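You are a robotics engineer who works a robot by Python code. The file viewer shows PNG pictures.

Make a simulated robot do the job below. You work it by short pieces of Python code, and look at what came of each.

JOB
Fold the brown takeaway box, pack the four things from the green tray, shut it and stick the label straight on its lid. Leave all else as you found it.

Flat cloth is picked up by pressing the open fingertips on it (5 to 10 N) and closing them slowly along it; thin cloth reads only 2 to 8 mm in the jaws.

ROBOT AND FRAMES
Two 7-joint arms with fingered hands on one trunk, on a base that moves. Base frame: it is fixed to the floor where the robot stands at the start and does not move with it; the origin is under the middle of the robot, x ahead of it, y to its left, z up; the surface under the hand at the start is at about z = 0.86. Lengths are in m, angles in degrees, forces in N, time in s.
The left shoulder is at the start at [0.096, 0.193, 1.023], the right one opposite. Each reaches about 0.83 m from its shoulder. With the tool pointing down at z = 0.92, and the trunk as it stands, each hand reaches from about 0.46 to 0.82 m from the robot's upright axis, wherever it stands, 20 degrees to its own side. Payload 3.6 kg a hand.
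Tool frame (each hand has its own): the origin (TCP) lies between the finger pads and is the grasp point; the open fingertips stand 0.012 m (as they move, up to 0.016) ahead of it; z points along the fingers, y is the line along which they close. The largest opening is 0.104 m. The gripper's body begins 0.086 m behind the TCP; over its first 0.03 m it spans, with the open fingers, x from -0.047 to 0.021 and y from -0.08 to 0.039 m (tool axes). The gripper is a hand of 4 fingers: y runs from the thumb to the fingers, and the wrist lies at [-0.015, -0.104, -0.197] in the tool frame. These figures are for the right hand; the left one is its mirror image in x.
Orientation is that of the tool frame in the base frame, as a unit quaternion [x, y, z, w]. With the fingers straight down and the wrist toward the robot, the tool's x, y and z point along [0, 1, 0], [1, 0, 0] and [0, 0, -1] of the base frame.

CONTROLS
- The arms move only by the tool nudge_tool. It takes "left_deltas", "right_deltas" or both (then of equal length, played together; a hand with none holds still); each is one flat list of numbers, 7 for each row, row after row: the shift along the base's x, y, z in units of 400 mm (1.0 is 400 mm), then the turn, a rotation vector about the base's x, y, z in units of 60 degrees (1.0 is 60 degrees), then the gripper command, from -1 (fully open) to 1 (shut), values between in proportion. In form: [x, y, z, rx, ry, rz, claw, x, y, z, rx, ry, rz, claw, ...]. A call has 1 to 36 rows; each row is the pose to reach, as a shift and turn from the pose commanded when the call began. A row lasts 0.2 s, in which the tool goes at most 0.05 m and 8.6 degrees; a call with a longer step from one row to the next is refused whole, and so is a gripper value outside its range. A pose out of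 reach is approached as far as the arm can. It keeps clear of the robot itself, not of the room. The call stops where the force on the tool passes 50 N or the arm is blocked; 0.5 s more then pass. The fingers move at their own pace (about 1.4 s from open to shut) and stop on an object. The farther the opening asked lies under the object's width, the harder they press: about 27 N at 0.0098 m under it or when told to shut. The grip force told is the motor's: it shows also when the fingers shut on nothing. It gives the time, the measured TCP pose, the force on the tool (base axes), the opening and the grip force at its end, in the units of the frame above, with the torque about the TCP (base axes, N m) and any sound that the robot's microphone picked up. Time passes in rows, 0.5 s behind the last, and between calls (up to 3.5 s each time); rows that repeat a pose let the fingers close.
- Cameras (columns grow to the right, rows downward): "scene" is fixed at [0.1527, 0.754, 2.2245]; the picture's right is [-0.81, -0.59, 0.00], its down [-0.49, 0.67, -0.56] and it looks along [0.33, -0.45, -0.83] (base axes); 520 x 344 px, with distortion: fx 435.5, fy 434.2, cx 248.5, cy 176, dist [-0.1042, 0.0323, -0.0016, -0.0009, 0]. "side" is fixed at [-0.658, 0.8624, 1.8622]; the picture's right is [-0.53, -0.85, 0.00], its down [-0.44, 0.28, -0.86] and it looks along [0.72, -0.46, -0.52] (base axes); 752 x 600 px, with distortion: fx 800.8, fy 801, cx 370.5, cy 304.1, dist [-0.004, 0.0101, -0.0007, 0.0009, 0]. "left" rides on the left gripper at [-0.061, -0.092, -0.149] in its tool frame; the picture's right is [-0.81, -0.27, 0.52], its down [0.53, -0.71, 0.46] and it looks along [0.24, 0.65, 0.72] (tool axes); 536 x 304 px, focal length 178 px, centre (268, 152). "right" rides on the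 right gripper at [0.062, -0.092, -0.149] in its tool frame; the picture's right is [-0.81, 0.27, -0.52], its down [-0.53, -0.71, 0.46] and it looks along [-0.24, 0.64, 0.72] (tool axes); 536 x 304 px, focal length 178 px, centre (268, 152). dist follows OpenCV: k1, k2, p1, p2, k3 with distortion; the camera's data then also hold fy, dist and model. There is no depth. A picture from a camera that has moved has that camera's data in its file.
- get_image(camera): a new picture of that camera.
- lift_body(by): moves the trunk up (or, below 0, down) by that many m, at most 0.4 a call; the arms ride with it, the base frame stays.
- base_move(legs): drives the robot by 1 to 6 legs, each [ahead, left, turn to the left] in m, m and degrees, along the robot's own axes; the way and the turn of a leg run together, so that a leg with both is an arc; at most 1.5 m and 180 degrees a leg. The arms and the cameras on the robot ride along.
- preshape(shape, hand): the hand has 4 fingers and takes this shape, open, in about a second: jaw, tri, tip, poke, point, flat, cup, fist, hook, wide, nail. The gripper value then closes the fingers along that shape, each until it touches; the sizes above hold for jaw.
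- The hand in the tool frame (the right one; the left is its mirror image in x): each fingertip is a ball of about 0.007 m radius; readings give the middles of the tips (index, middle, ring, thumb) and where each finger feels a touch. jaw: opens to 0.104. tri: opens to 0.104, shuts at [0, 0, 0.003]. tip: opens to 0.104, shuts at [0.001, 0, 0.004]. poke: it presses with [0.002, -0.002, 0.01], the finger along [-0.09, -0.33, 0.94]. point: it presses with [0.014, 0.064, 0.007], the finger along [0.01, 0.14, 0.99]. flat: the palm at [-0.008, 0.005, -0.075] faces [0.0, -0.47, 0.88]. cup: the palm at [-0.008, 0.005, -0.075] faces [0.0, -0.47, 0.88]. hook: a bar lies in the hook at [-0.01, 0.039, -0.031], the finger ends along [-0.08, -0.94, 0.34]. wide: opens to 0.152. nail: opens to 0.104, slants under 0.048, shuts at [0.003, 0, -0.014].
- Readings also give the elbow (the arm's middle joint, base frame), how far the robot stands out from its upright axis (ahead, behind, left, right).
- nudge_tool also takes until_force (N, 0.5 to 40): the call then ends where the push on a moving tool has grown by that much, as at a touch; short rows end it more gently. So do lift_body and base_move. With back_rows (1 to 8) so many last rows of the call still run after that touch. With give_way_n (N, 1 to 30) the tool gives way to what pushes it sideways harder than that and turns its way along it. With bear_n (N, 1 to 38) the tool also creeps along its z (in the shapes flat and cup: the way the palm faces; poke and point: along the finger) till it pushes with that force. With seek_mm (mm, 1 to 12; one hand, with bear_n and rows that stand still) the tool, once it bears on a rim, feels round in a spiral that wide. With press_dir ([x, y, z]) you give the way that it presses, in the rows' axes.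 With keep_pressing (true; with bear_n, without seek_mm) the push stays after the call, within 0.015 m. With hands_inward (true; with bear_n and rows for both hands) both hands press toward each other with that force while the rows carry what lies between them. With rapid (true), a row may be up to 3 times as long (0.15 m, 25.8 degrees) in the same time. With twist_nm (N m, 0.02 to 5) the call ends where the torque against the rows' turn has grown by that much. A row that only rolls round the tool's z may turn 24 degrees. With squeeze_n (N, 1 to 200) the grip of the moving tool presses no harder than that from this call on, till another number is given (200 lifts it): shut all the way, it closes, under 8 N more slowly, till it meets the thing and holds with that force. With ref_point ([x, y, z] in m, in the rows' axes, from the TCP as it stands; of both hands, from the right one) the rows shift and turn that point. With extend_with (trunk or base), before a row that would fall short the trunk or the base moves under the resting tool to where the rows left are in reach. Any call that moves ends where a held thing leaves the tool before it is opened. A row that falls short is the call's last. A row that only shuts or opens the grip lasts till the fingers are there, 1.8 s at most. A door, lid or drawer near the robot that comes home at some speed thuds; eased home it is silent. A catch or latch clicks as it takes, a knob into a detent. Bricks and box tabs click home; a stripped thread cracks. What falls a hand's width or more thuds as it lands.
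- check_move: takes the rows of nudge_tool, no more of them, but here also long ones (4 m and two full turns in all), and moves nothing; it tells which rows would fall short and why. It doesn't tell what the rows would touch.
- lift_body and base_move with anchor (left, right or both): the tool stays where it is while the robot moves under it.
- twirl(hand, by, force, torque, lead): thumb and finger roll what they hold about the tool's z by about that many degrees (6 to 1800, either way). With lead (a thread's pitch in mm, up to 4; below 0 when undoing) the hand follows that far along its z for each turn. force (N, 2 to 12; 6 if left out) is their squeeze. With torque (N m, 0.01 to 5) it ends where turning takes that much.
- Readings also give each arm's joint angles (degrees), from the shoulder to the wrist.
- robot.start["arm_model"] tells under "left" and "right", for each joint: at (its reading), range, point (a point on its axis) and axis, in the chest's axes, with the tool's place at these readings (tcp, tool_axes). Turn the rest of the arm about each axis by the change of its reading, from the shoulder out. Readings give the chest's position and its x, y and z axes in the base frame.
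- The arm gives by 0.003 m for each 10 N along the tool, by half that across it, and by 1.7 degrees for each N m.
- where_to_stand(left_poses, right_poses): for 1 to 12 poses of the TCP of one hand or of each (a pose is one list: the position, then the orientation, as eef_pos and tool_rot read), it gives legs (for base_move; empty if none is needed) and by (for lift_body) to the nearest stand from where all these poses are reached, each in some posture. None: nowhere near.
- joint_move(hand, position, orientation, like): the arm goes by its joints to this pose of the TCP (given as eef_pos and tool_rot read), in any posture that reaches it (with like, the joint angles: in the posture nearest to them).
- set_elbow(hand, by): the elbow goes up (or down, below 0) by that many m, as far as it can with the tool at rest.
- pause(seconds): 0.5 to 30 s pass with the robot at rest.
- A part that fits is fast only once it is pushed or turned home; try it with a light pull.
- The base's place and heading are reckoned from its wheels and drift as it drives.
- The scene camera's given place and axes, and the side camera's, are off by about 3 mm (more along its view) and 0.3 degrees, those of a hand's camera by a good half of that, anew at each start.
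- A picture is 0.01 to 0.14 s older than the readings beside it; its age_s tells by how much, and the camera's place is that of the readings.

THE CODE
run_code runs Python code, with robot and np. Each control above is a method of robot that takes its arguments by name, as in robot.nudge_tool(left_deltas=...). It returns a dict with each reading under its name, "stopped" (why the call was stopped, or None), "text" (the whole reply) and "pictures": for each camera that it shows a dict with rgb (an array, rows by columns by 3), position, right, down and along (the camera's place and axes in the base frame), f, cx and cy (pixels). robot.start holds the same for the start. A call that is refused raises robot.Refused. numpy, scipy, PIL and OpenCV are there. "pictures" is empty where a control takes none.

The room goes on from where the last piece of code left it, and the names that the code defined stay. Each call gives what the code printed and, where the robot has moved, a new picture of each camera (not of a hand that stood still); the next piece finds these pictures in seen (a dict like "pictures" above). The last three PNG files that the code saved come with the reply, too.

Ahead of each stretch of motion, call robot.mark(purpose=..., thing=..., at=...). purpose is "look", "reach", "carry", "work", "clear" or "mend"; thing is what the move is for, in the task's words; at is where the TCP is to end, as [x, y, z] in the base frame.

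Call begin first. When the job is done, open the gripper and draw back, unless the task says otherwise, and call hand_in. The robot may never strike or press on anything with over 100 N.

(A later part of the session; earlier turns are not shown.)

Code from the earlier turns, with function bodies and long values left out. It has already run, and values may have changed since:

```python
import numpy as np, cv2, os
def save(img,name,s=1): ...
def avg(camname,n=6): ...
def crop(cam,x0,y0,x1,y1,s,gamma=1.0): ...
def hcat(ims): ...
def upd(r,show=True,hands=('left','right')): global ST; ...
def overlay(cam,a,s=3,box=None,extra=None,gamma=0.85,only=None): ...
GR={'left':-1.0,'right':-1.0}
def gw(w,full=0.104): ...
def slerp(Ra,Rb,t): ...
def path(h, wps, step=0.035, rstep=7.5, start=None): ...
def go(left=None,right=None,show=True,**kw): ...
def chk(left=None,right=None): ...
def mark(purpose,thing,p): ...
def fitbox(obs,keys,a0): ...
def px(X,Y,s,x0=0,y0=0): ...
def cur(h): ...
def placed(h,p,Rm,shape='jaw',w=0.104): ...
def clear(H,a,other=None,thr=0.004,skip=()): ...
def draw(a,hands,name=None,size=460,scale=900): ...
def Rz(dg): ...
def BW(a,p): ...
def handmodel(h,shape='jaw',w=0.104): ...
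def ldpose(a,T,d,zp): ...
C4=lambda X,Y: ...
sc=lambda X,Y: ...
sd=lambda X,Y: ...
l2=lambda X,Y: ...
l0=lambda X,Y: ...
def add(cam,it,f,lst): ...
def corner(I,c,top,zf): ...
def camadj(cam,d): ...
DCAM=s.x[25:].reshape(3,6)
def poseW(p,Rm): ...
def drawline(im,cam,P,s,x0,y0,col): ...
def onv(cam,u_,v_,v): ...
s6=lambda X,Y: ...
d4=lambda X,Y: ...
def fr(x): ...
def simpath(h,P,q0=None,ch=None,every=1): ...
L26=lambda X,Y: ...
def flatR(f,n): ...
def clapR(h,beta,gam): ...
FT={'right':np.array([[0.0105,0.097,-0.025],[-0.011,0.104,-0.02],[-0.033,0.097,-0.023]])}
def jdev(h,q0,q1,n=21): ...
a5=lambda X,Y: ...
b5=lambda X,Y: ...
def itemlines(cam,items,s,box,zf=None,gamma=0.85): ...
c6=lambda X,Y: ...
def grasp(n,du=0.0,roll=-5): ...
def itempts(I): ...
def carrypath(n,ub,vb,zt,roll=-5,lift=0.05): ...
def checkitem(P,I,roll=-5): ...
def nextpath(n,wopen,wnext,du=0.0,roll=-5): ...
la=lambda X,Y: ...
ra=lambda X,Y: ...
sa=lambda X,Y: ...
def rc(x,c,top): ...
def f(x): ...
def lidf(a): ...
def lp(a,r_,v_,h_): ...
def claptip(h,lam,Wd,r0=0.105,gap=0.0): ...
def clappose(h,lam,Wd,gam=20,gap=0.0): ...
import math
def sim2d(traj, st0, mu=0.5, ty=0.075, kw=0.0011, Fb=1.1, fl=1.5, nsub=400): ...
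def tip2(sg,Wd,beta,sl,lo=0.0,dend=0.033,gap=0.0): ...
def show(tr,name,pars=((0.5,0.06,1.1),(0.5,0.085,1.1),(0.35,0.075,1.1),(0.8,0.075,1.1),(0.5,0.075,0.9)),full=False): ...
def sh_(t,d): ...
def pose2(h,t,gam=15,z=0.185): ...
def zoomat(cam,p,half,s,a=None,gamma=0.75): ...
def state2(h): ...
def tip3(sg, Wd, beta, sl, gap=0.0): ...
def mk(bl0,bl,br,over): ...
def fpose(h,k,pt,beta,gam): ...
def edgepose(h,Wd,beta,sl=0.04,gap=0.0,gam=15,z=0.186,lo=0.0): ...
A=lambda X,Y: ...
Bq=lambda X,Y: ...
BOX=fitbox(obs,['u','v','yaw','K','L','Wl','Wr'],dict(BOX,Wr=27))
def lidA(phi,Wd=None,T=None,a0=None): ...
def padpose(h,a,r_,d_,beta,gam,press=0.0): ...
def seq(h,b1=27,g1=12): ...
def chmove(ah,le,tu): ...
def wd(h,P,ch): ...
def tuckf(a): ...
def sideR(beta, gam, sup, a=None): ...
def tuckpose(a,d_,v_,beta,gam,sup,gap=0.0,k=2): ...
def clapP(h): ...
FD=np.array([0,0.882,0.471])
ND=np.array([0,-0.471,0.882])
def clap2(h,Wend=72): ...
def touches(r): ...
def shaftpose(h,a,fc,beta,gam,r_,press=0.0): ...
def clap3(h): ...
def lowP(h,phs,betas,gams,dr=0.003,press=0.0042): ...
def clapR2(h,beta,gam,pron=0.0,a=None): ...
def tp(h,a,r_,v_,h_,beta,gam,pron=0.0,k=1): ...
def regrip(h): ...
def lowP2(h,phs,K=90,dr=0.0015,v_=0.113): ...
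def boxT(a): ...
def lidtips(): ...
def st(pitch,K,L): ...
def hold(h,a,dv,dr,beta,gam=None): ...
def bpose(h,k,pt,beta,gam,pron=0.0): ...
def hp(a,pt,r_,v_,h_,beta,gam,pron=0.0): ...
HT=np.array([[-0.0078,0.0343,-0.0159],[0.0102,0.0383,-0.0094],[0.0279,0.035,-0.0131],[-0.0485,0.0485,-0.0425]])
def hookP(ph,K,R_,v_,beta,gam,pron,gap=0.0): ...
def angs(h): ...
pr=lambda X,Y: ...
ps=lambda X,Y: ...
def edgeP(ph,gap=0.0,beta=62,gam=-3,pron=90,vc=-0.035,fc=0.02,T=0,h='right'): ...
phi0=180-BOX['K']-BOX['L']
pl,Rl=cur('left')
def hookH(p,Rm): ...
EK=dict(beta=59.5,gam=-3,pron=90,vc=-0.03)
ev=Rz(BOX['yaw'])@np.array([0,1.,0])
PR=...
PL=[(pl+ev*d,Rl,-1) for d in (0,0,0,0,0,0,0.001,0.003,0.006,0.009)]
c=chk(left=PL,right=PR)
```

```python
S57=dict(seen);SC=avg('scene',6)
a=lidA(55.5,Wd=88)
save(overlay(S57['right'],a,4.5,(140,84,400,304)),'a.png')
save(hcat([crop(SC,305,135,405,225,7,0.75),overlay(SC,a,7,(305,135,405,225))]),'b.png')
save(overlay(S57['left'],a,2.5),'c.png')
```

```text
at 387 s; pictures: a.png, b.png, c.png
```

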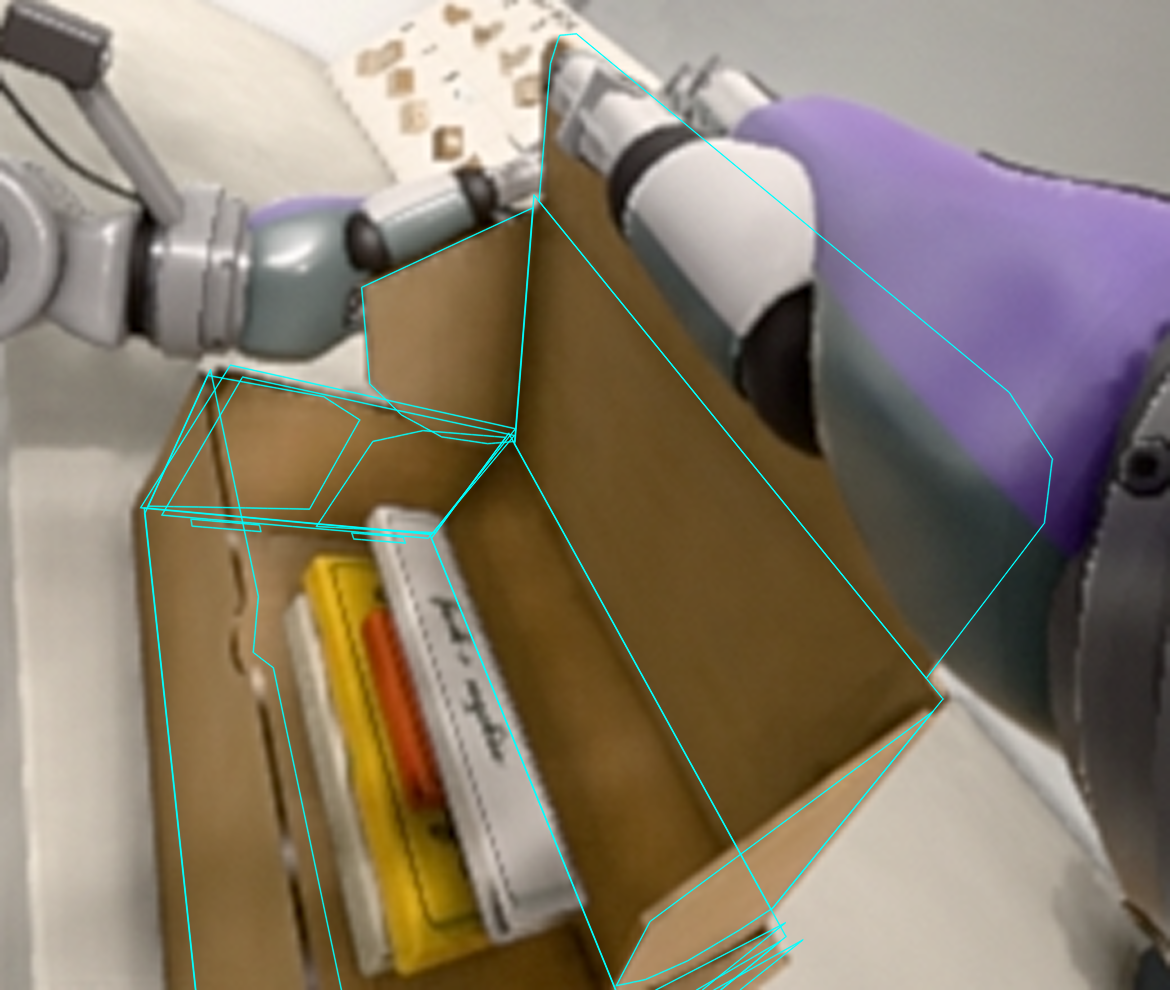

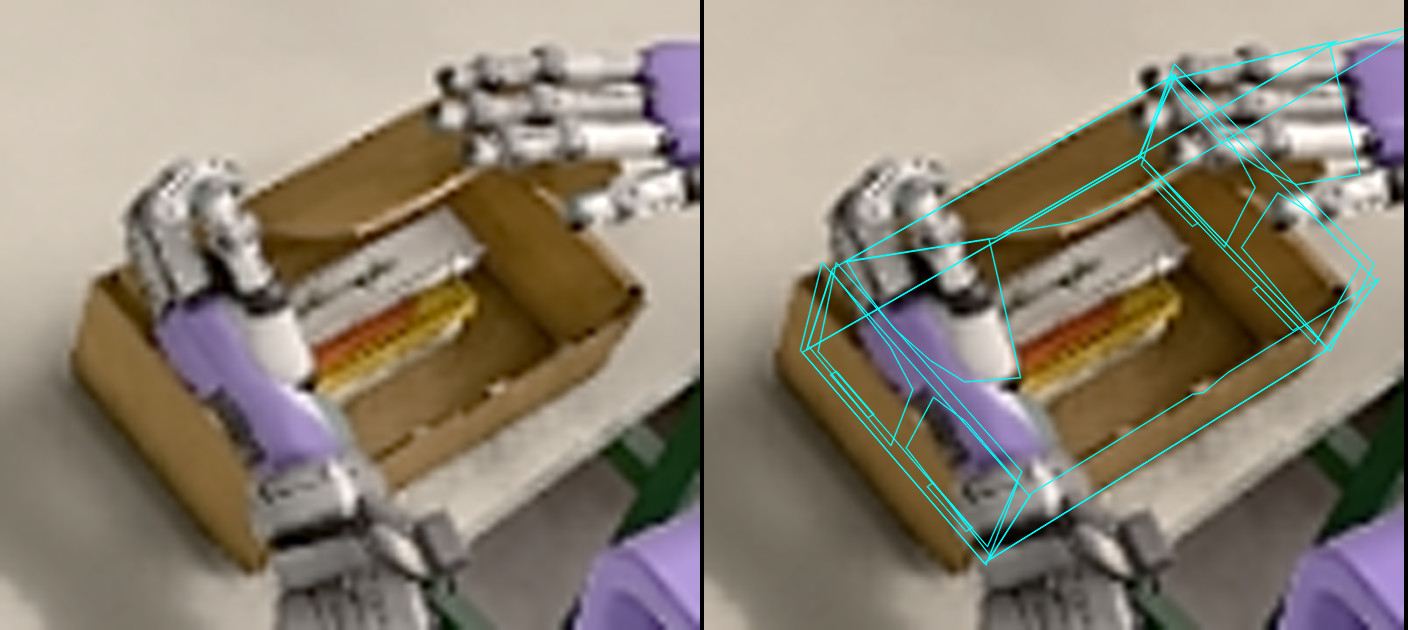

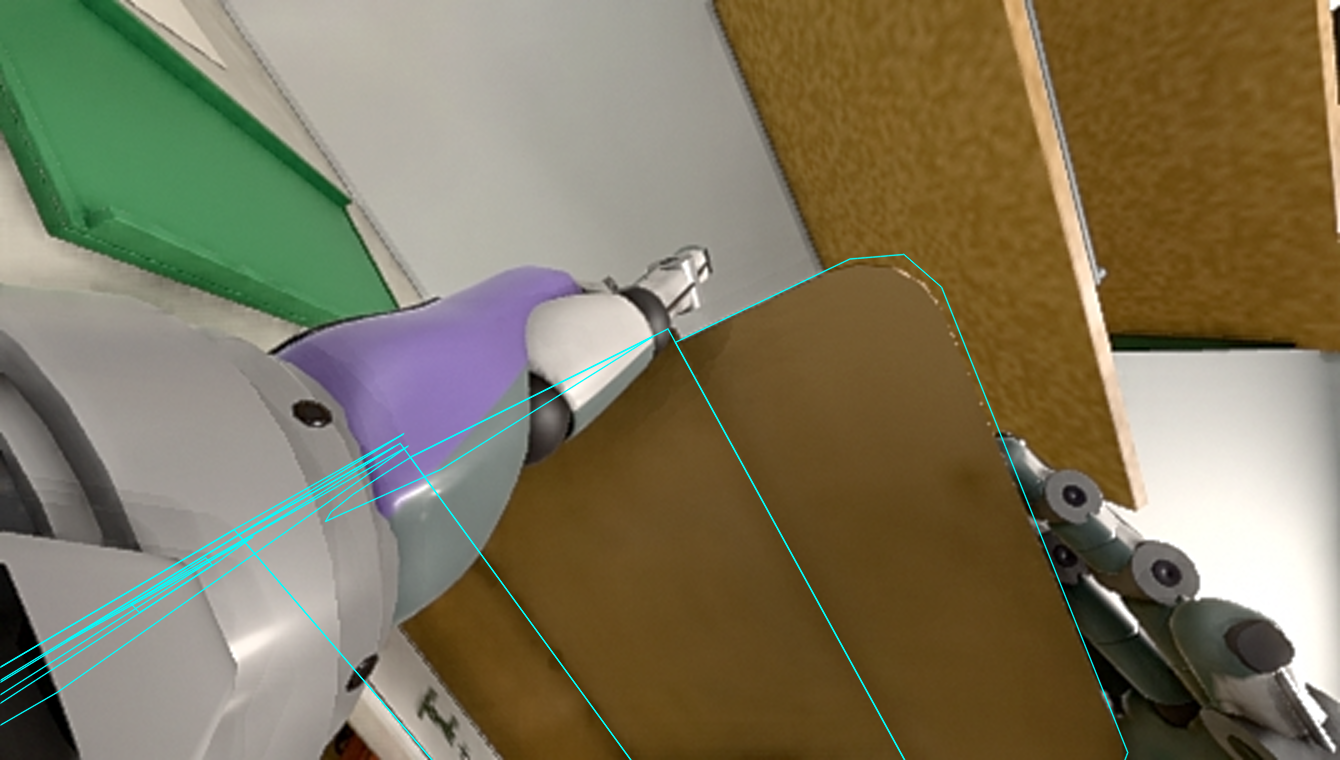

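```python
save(crop(SC,300,135,405,225,11,0.75),'a.png')
save(crop(S57['right'],160,84,380,304,5,0.75),'b.png')
```

```text
at 387 s; pictures: a.png, b.png
```

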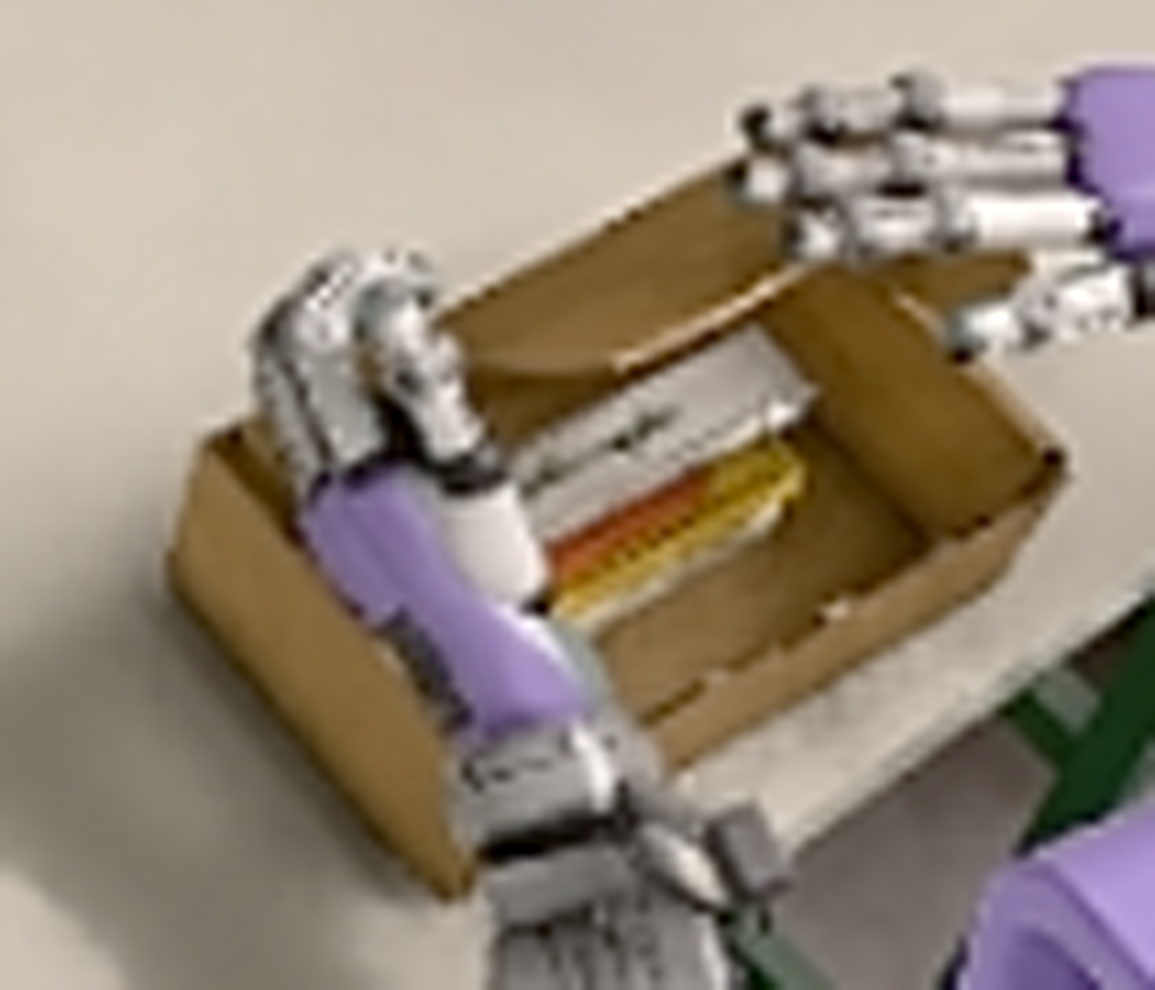

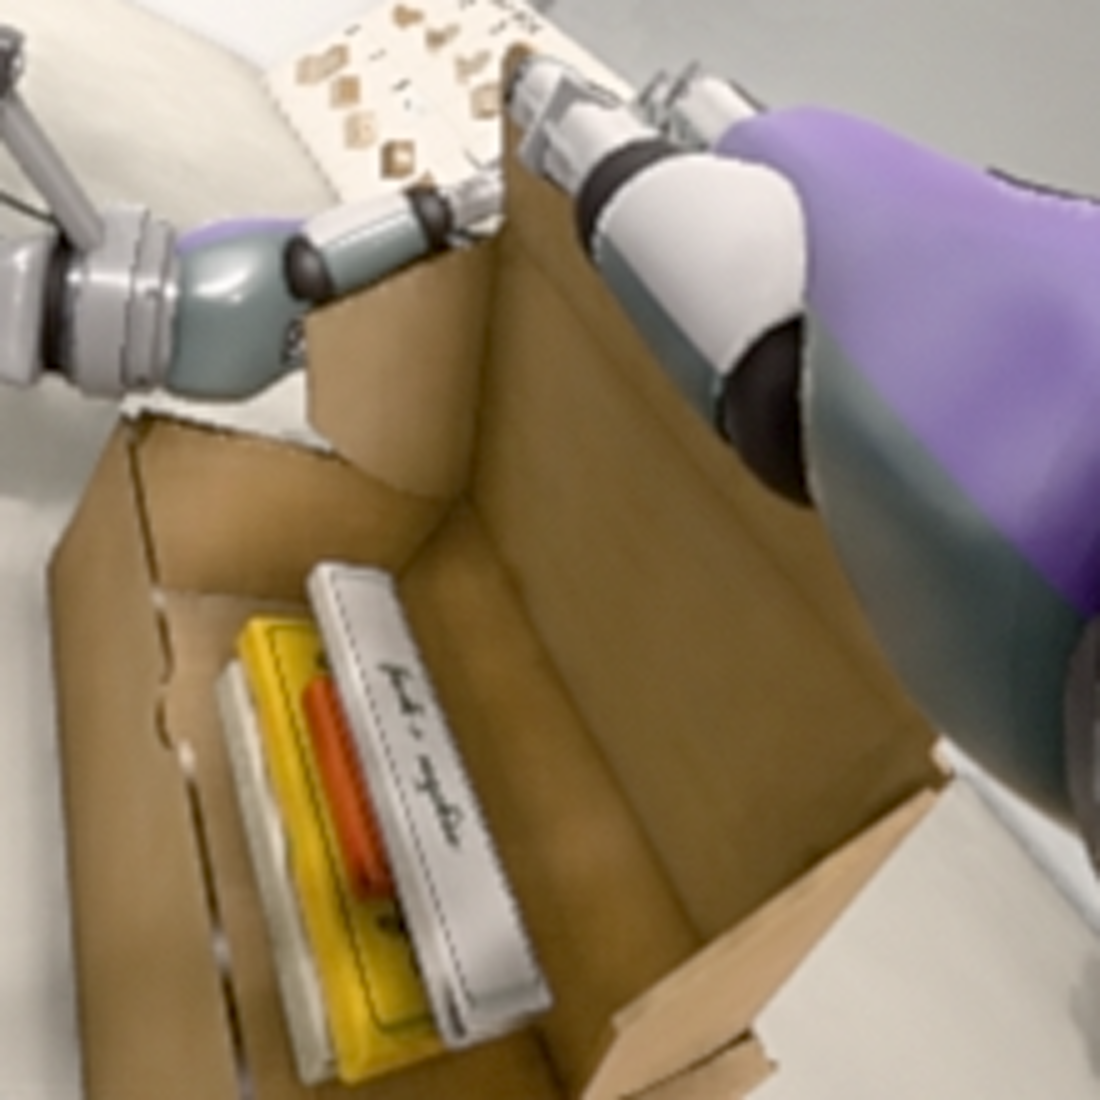

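```python
Rc=S57['right'];s=lambda X,Y:px(X,Y,11,300,135);q=lambda X,Y:px(X,Y,5,160,84)
obs=[(SC,'floor',(0.078,0.121),s(168,570)),(SC,'floor',(-0.078,0.121),s(452,900)),(SC,'floor',(-0.078,-0.121),s(997,580)),(SC,'F',(-0.158,-0.118),s(1066,470)),(SC,'K',(0.158,0.118),s(205,438)),
(Rc,'L',(0.308,-0.11),q(950,778)),(Rc,'L',(0.158,0.11),q(470,495)),(Rc,'Wl',(0.224,0.181),q(308,412)),(Rc,'Wl',(0.277,0.181),q(307,313)),(Rc,'floor',(-0.078,0.121),q(48,566)),(Rc,'F',(-0.158,0.118),q(128,422)),(Rc,'Wr',(0.277,-0.181),q(615,1025)),(Rc,'L',(0.308,0.11),q(500,228))]
a=fitbox(obs,['u','v','yaw','K','L','Wr','Wl','F'],BOX);print(180-a['K']-a['L'])
BOX.update(a);lidtips();print(angs('right'),angs('left'))
```

```text
{'u': -0.106, 'v': 0.073, 'yaw': -3.0873, 'K': 89.3629, 'L': 36.5276, 'Wr': 87.3005, 'Wl': 80.6271, 'F': 82.7663} res [ 2.9 -1.6  3.7 -1.   3.2 -2.6  4.1 -2.6  3.4 -2.2 -2.3 -1.1  1.6 -0.7  1.1  0.5 -1.1 -0.5  1.9 -1.1  0.7 -2.9  1.9 -1.  -1.5 -1.5]
54.10951854761775
left [[0.1205, 0.0865, 0.0279], [0.1018, 0.0826, 0.0301], [0.0857, 0.0814, 0.0163], [0.1576, 0.1218, 0.0345]]
right [[0.2269, 0.0277, 0.0044], [0.209, 0.0252, 0.0232], [0.2003, 0.0048, 0.0341], [0.2488, 0.0023, -0.0378]]
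(59.0, -3.1, 90.0) (-10.4, -18.8, -10.1)
at 387 s; pictures: none, as the robot has not moved
```

```python
SC=camadj(SC,DCAM[0])
obs=[((SC,)+o[1:] if i<5 else o) for i,o in enumerate(obs)]
a=fitbox(obs,['u','v','yaw','K','L','Wr','Wl','F'],BOX);print(180-a['K']-a['L'])
BOX.update(a);lidtips();print(angs('right'),angs('left'))
phi0=180-BOX['K']-BOX['L']
print(edgeP(phi0,0,**EK)[0],cur('right')[0])
```

```text
{'u': -0.1091, 'v': 0.07, 'yaw': -3.5569, 'K': 90.3981, 'L': 34.4369, 'Wr': 89.0269, 'Wl': 81.2988, 'F': 83.6611} res [ 0.   0.3  0.3  1.1  0.2  0.2  0.9 -0.1  0.7  0.   0.   1.   1.2  0.2  0.6  0.7 -1.1 -0.7  1.  -0.2  0.5 -2.2  0.9 -0.4 -0.8 -1.6]
55.16501365760861
left [[0.1189, 0.0899, 0.0286], [0.1002, 0.0861, 0.0312], [0.0839, 0.0849, 0.0178], [0.1563, 0.1251, 0.0344]]
right [[0.2246, 0.0304, 0.0036], [0.207, 0.0281, 0.0228], [0.1984, 0.0078, 0.0339], [0.2456, 0.0047, -0.0389]]
(59.5, -3.1, 90.0) (-10.9, -18.8, -10.1)
[-0.1808  0.0356  1.0589] [-0.1854  0.0365  1.0542]
at 387 s; pictures: none, as the robot has not moved
```

```python
def anchorP(uc=-0.05,vt=0.100,dz=0.0,beta=65,gam=-3,pron=90):
    Rm=clapR2('left',beta,gam,pron);b=math.radians(beta)
    ut=uc+(0.112-vt)/math.tan(b)
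    return BW(BOX,[ut,vt,0.0845+0.0075+dz])-Rm@FT['left'][2],Rm,-1
pl,Rl=cur('left');ev=Rz(BOX['yaw'])@np.array([0,1.,0])
for be in (55,65,75):
    pa,Ra,_=anchorP(beta=be)
    P=path('left',[(pl+ev*0.05,None,None,0.02),(pa+ev*0.07+[0,0,0.02],Ra,None),(pa,Ra,None)])
    print(be,len(P),pa);c=chk(left=P);simpath('left',P,every=30)
PR=[edgeP(ph,-0.003,**EK) for ph in np.linspace(52,22,11)]
c=chk(right=PR)
```

```text
55 20 [-0.2099  0.2154  0.8815]
every row is in reach
left fingertips at the last pose, as now bent (base frame): [[0.29, -0.049, 0.912], [0.309, -0.051, 0.909], [0.324, -0.039, 0.911], [0.25, -0.059, 0.943]]
0 [-0.084  0.143  1.048] [ -1.  10. -18.  99.  31.  27.  65.] err 0.0 elbow [-0.51  0.39  1.  ]
19 [-0.21   0.215  0.882] [ -1.  60. -39. 115.   7.   1.  29.] err 0.0 elbow [-0.45  0.59  1.13]
65 21 [-0.2042  0.2263  0.8815]
every row is in reach
left fingertips at the last pose, as now bent (base frame): [[0.295, -0.04, 0.912], [0.313, -0.045, 0.909], [0.331, -0.036, 0.911], [0.254, -0.043, 0.943]]
0 [-0.084  0.143  1.048] [ -1.  10. -18.  99.  31.  27.  65.] err 0.0 elbow [-0.51  0.39  1.  ]
20 [-0.204  0.226  0.882] [ 13.  65. -52. 109. -11.  13.  51.] err 0.0 elbow [-0.41  0.6   1.16]
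75 21 [-0.1964  0.2355  0.8815]
every row is in reach
left fingertips at the last pose, as now bent (base frame): [[0.302, -0.032, 0.912], [0.319, -0.04, 0.909], [0.338, -0.034, 0.911], [0.261, -0.028, 0.943]]
0 [-0.084  0.143  1.048] [ -1.  10. -18.  99.  31.  27.  65.] err 0.0 elbow [-0.51  0.39  1.  ]
20 [-0.196  0.235  0.882] [ 20.  65. -54. 102. -27.  27.  66.] err 0.0 elbow [-0.39  0.59  1.16]
every row is in reach
right fingertips at the last pose, as now bent (base frame): [[0.24, -0.125, 1.028], [0.264, -0.136, 1.026], [0.269, -0.16, 1.025], [0.187, -0.131, 1.022]]
at 387 s; pictures: scene, side
```

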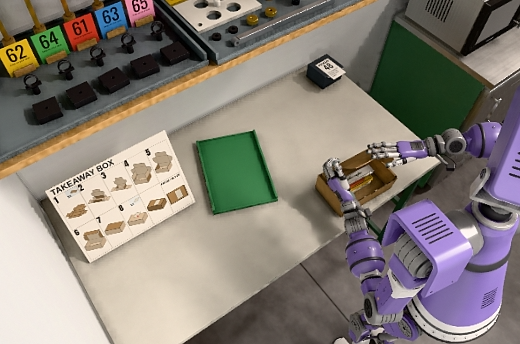

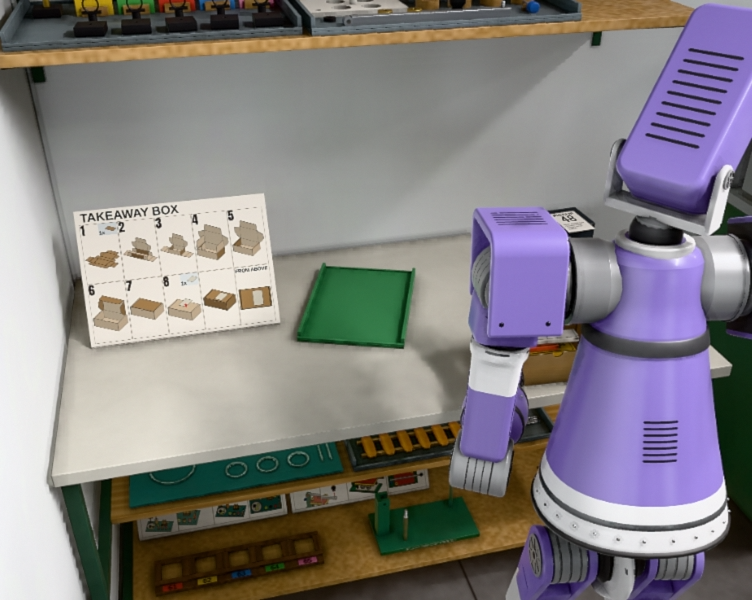

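```python
pa,Ra,_=anchorP(beta=70)
PL=path('left',[(pl+ev*0.05,None,None,0.0125),(pl+ev*0.09+[-0.02,0,-0.02],slerp(Rl,Ra,0.15),None),(pa+ev*0.06+[0,0,0.02],Ra,None)])
n=len(PL);phs=np.r_[54,53.5,52.5,51,np.linspace(49,22,n-4)]
PR=[edgeP(ph,-0.003,**EK) for ph in phs]
bad=0
for i,((p,Rm,g),ph,(p2,R2,_)) in enumerate(zip(PL,phs,PR)):
    H=hookH(p,Rm);c=clear(H,lidA(ph+1,Wd=89),placed('right',p2,R2,'flat',0.104),thr=0.004)
    c2=clear(placed('right',p2,R2,'flat',0.104),lidA(ph+1,Wd=89),thr=0.004,skip=('T',))
    if c or c2: print(i,c,c2);bad+=i>2
print(clear(placed('left',*PL[-1][:2],'flat',0.104),lidA(22,Wd=89),thr=0.02))
c=chk(left=PL,right=PR)
if 'every row' in c['text'] and not bad:
    mark('work','box lid',PR[-1][0])
    r=go(left=PL,right=PR);touches(r)
```

```text
0 ['thumb-Wl 4'] []
[]
every row is in reach
left fingertips at the last pose, as now bent (base frame): [[0.32, 0.02, 0.932], [0.338, 0.013, 0.929], [0.356, 0.021, 0.931], [0.279, 0.021, 0.963]]
right fingertips at the last pose, as now bent (base frame): [[0.24, -0.125, 1.028], [0.264, -0.136, 1.026], [0.269, -0.16, 1.025], [0.187, -0.131, 1.022]]
t 391.5 stopped: None
  left B [-0.1995  0.29    0.8996] y [ 0.24 -0.82  0.52] z [ 0.15 -0.5  -0.85] F_B [-0.6 -0.2  0.4] w 0.04 gf 0.1 q [-0.2, 70.4, -34.1, 105.3, -20.9, 29.0, 60.6]
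  right B [-0.2608  0.0416  0.954 ] y [0.48 0.71 0.52] z [ 0.29  0.43 -0.86] F_B [ 1.3 -1.4  0.5] w 0.0 gf 0.0 q [42.0, 64.5, -77.4, 124.2, -92.9, 5.1, 139.0]
  > right_touch: [[0.0131, 0.0928, -0.0207], -, -, -]
  > left joints allow a turn about the tool's z of: [230.0, -160.0]
  > right joints allow a turn about the tool's z of: [0.0, 0.0]
right 0 f 0.0721 n -0.0620 r,v,h [ 0.1789  0.0279 -0.1211] box [-0.1256  0.0279  0.1592]
right deflection n [0.6 0.2 0. ] x [ 0.5 -1.   0.4]
at 392 s; pictures: scene, right, left, side
```

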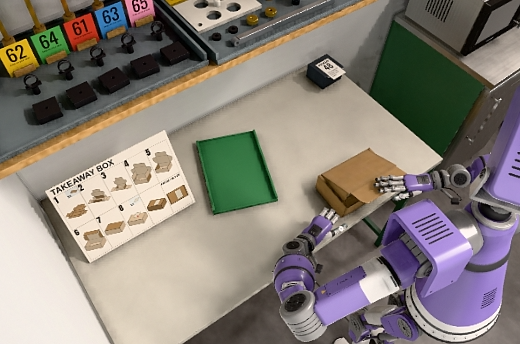

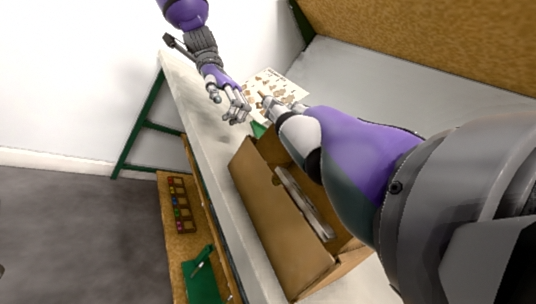

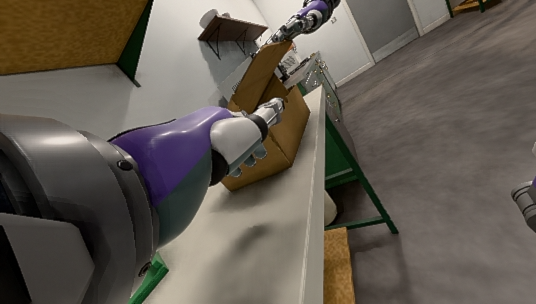

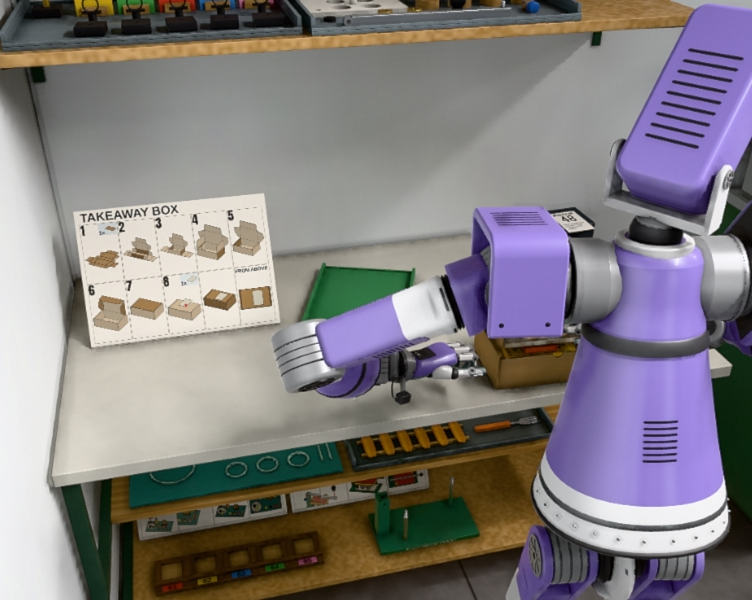

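```python
S58=dict(seen);SC=camadj(avg('scene',6),DCAM[0]);LC=avg('left',6);RC=avg('right',6)
a=lidA(24,Wd=89)
save(hcat([crop(LC,200,0,350,200,5,0.7),overlay(LC,a,5,(200,0,350,200))]),'a.png')
save(hcat([crop(SC,305,135,425,225,6,0.75),overlay(SC,a,6,(305,135,425,225))]),'b.png')
save(hcat([crop(RC,210,80,390,304,4,0.7),overlay(RC,a,4,(210,80,390,304))]),'c.png')
```

```text
at 392 s; pictures: a.png, b.png, c.png
```

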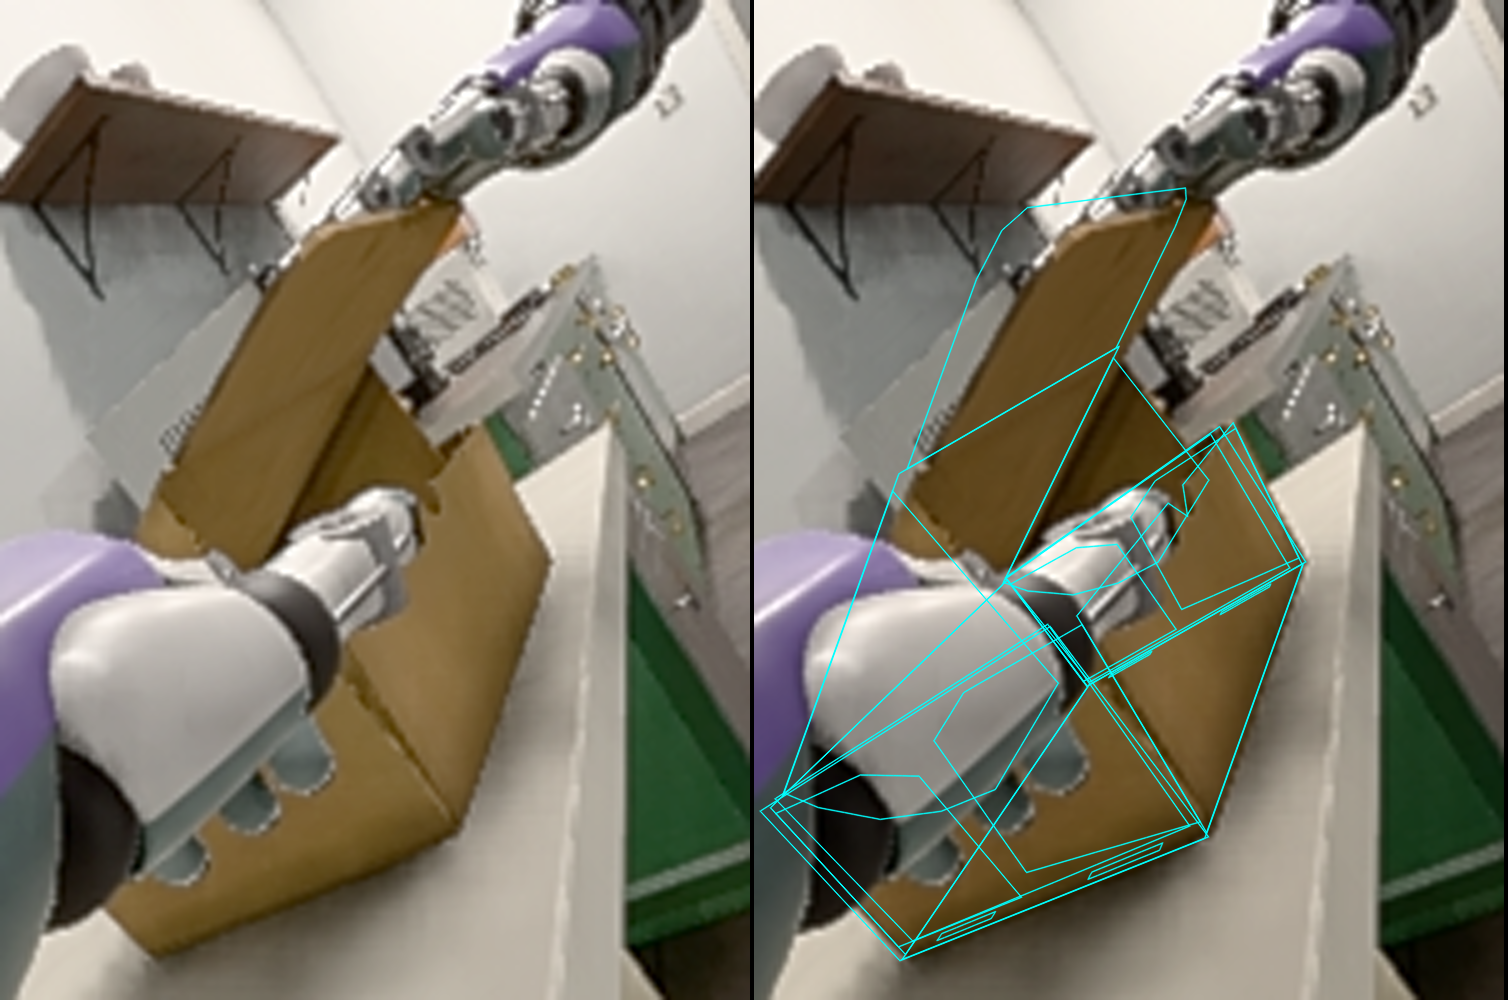

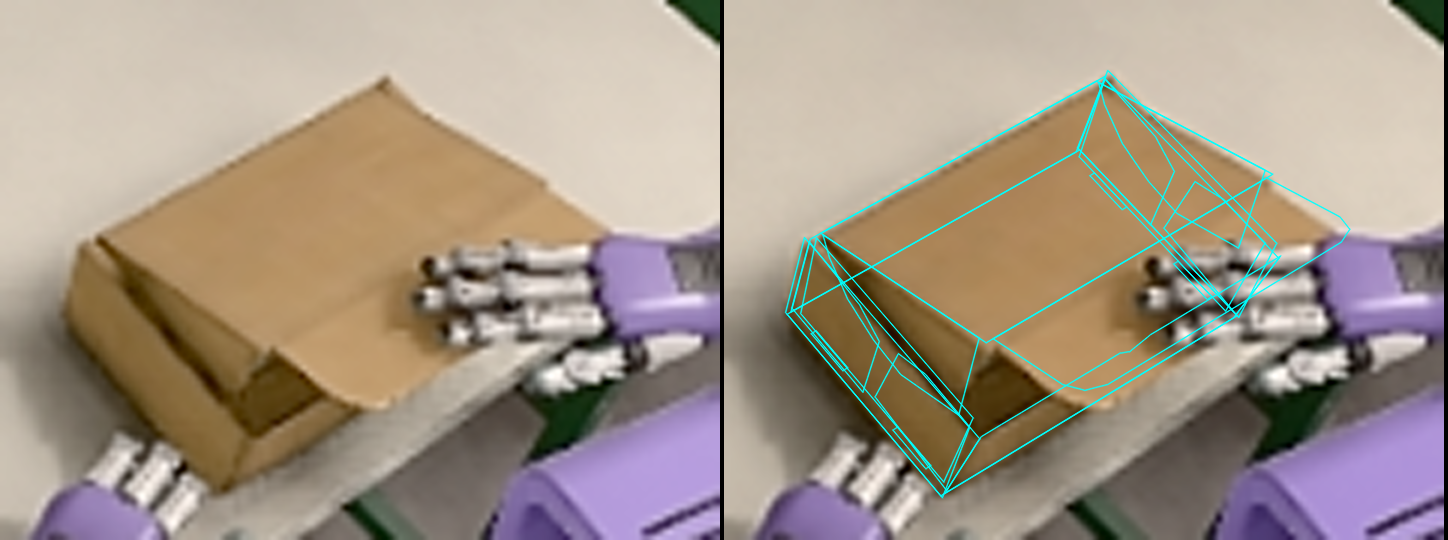

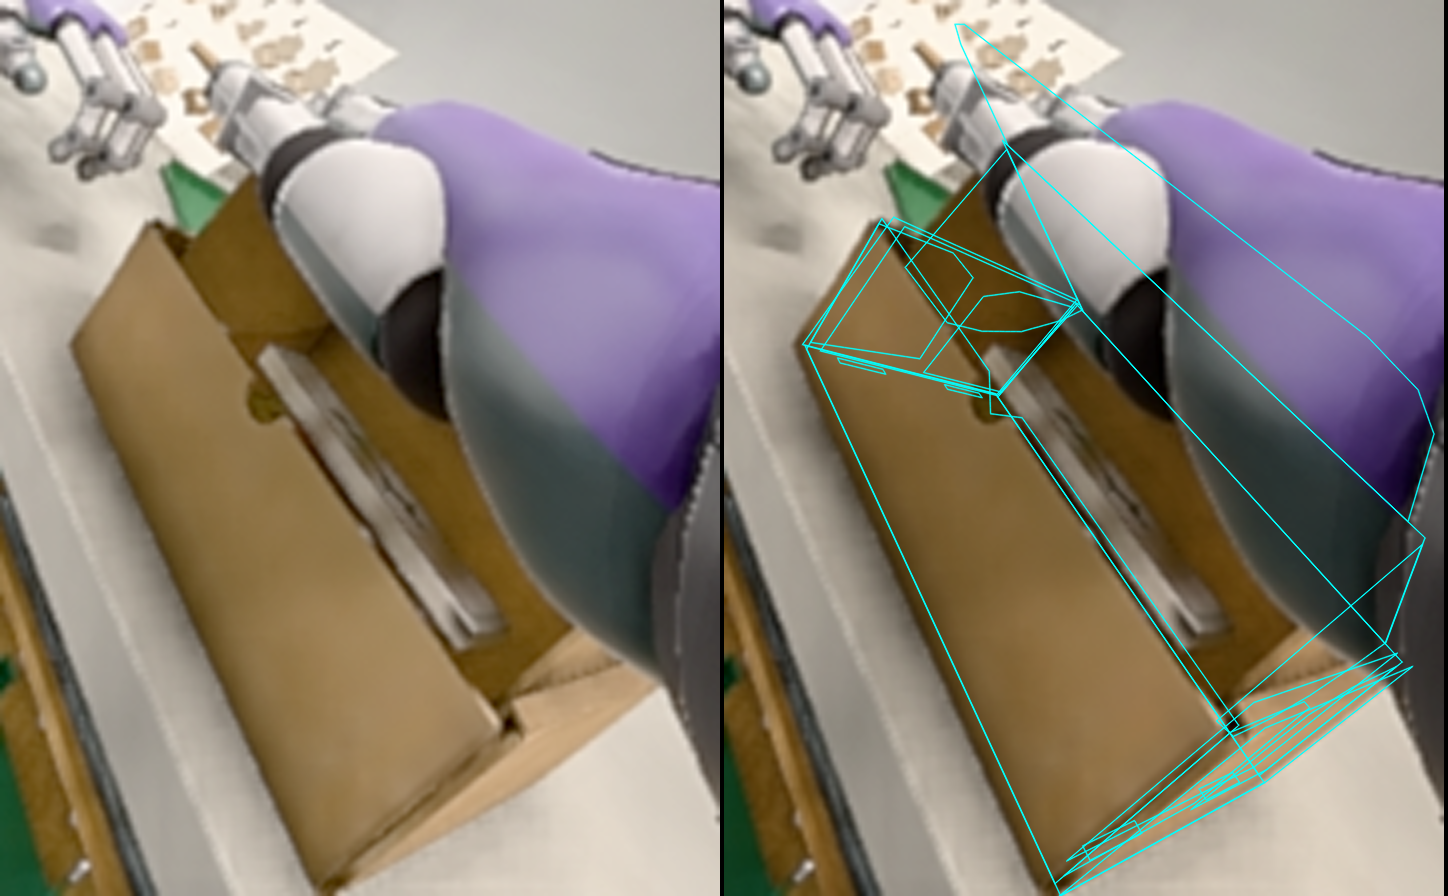

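```python
def roofR(tilt):
    t=math.radians(tilt);y=np.array([np.cos(t),0,np.sin(t)]);z=np.array([np.sin(t),0,-np.cos(t)])
    return Rz(BOX['yaw'])@np.c_[np.cross(y,z),y,z]
def thumbtip(w): return np.array([0,-(w/2+0.008),0.002+0.005*math.sin(math.pi*min(1,w/0.104))])
def roofP(phi,T,d=0.048,tilt=13,w=0.09,v=0.025,gap=0.0):
    a=lidA(phi,T=T);o,e,ev_,n=tuckf(a);Rm=roofR(tilt)
    return o+e*d+ev_*v+n*(0.008+gap)-Rm@thumbtip(w),Rm,gw(w)
pup,Rup,_=roofP(58,3,w=0.104,gap=0.02);pup=pup+[0,0,0.03]
PR=[edgeP(ph,0.002,**EK) for ph in np.linspace(26,58,9)]
PR+=path('right',[(PR[-1][0]+[0,0,0.035],None,None),(pup,Rup,-1)],start=PR[-1])
for i,(p,Rm,g) in enumerate(PR[9:]):
    print(i,p.round(3),clear(placed('right',p,Rm,'flat',0.104),lidA(58,Wd=89),thr=0.01))
print(clear(placed('right',pup,Rup,'jaw',0.104),lidA(58,Wd=89),thr=0.02))
c=chk(right=PR);simpath('right',PR,every=5)
P2=[roofP(42,T,w=w) for T,w in zip(np.linspace(0,105,8),np.linspace(0.104,0.07,8))]
c=chk(right=PR[::3]+[(pup,Rup,-1)]+P2)
for T,(p,Rm,g),w in zip(np.linspace(0,105,8),P2,np.linspace(0.104,0.07,8)): print(T,clear(placed('right',p,Rm,'jaw',w),lidA(42,Wd=89,T=T),placed('left',*anchorP(beta=70)[:2],'flat',0.104),thr=0.008))
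draw(lidA(42,Wd=89,T=105),[placed('left',*anchorP(beta=70)[:2],'flat',0.104),placed('right',*P2[-1][:2],'jaw',0.07)],'a.png',size=520,scale=1100);
```

```text
0 [-0.172  0.035  1.102] []
1 [-0.159  0.041  1.11 ] []
2 [-0.146  0.048  1.117] []
3 [-0.134  0.054  1.125] []
4 [-0.121  0.06   1.132] []
5 [-0.108  0.067  1.14 ] []
6 [-0.096  0.073  1.147] []
7 [-0.083  0.079  1.155] []
8 [-0.07   0.086  1.162] []
9 [-0.058  0.092  1.17 ] []
[]
right hand would fall short: row 16, 17, 18, 19 (row 16: joint 5, 7 at its end (1 is at the shoulder); short by 0.016 m and 7.0 degrees; another posture of the arm reaches the last pose; with extend_with the robot looks for a place from which the rows are in reach)
right fingertips at the last pose, as now bent (base frame): [[0.488, -0.212, 1.214], [0.489, -0.237, 1.21], [0.472, -0.254, 1.213], [0.457, -0.17, 1.225]]
0 [-0.254  0.04   0.975] [ 35.  64. -65. 126. -96.  12. 143.] err 0.0 elbow [-0.55 -0.32  1.17]
5 [-0.208  0.037  1.038] [  15.   36.  -17.  126. -103.   56.  145.] err 0.0 elbow [-0.56 -0.22  1.05]
10 [-0.159  0.041  1.11 ] [  27.   13.   -7.  126. -119.   83.  156.] err 0.0 elbow [-0.47 -0.13  1.02]
15 [-0.096  0.073  1.147] [  37.  -10.  -12.  124. -164.   98.  172.] err 22.8 elbow [-0.4  -0.01  1.05]
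18 [-0.058  0.092  1.17 ] [  45.  -13.   -8.  113. -164.   98.  172.] err 94.9 elbow [-0.36 -0.01  1.08]
every row is in reach
right fingertips at the last pose, as now bent (base frame): [[0.42, -0.185, 1.063], [0.421, -0.21, 1.059], [0.403, -0.227, 1.062], [0.388, -0.143, 1.074]]
0.0 ['thumb-T -1']
15.0 ['thumb-T 0']
30.0 ['thumb-T 1']
45.0 ['thumb-T 1']
60.0 ['thumb-T 2']
75.0 ['thumb-T 2']
90.0 ['thumb-T 2']
105.0 ['thumb-T 2']
at 392 s; pictures: scene, side, a.png
```

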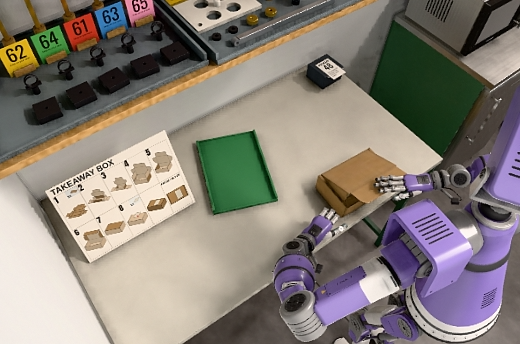

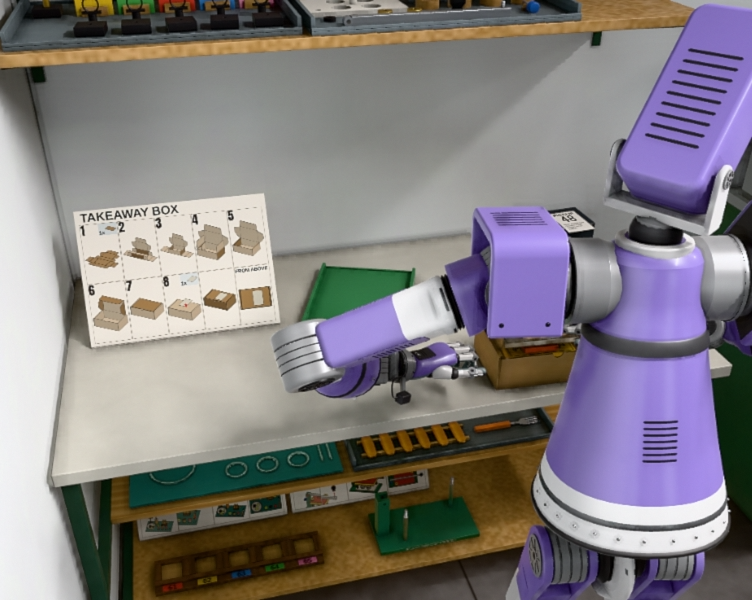

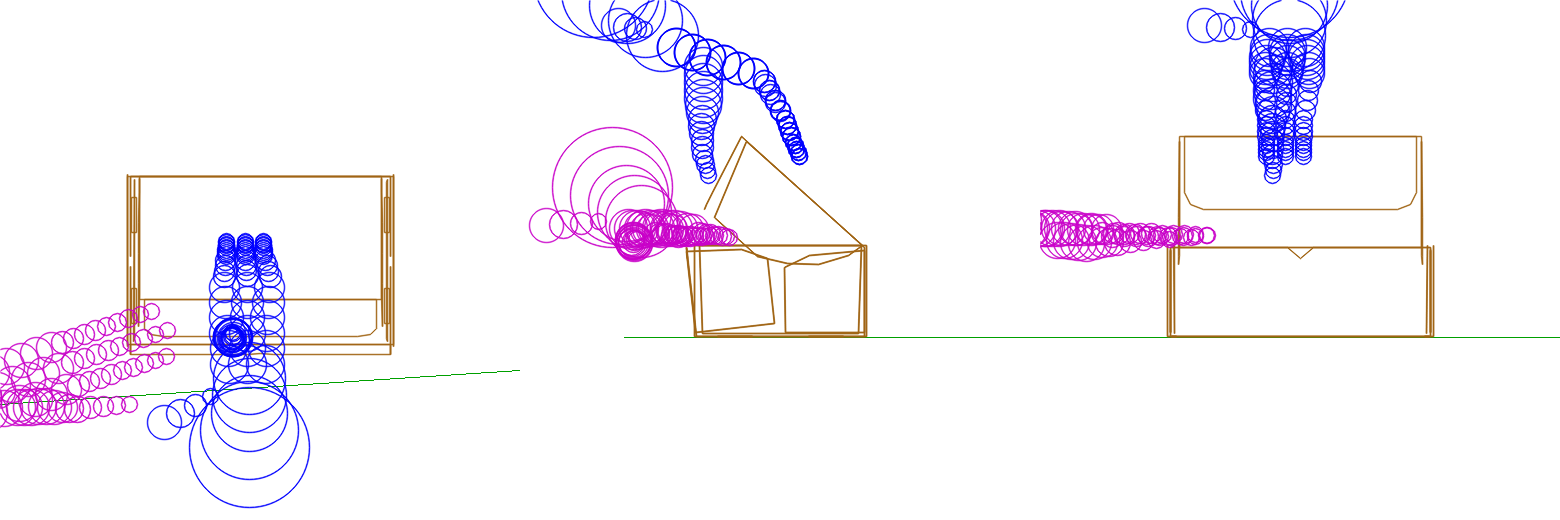

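```python
mark('reach','box side wall',anchorP(beta=70)[0])
r=robot.preshape(shape='flat',hand='left');upd(r);GR['left']=-1
PR=[edgeP(ph,0.0,**EK) for ph in np.linspace(25,53,9)]
c=chk(right=PR)
if 'every row' in c['text']:
    mark('clear','box lid',PR[-1][0])
    r=go(right=PR);touches(r)
    LC=avg('left',4);a=lidA(50,Wd=89,T=4)
    save(hcat([crop(LC,170,0,350,200,4,0.7),overlay(LC,a,4,(170,0,350,200))]),'a.png')
```

```text
t 392.4 stopped: None
  left B [-0.1992  0.29    0.8999] y [ 0.25 -0.82  0.52] z [ 0.15 -0.5  -0.85] F_B [-0.1  0.6 -0.6] w 0.096 gf 0.0 q [-0.2, 70.3, -34.1, 105.2, -20.8, 29.2, 60.8]
  right B [-0.2606  0.0416  0.9537] y [0.48 0.71 0.51] z [ 0.29  0.43 -0.86] F_B [0.8 0.8 0.8] w 0.0959 gf 0.1 q [42.0, 64.5, -77.4, 124.2, -93.2, 5.3, 139.2]
  > right_touch: [[0.0121, 0.0919, -0.0209], -, -, -]
every row is in reach
right fingertips at the last pose, as now bent (base frame): [[0.308, -0.152, 1.123], [0.331, -0.163, 1.123], [0.337, -0.187, 1.123], [0.255, -0.158, 1.12]]
t 394.7 stopped: None
  right B [-0.187   0.0366  1.0523] y [0.48 0.71 0.51] z [ 0.29  0.42 -0.86] F_B [0.5 0.3 0.1] w 0.0 gf 0.0 q [52.6, 60.9, -64.6, 124.1, -93.8, 22.2, 155.4]
  > right joints allow a turn about the tool's z of: [0.0, 0.0]
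left deflection n [ 0.6 -1.  -0.5] x [-0.6  0.8 -0.3]
right deflection n [5.1 0.2 0. ] x [-0.5 -1.   0.4]
at 395 s; pictures: scene, right, left, side, a.png
```

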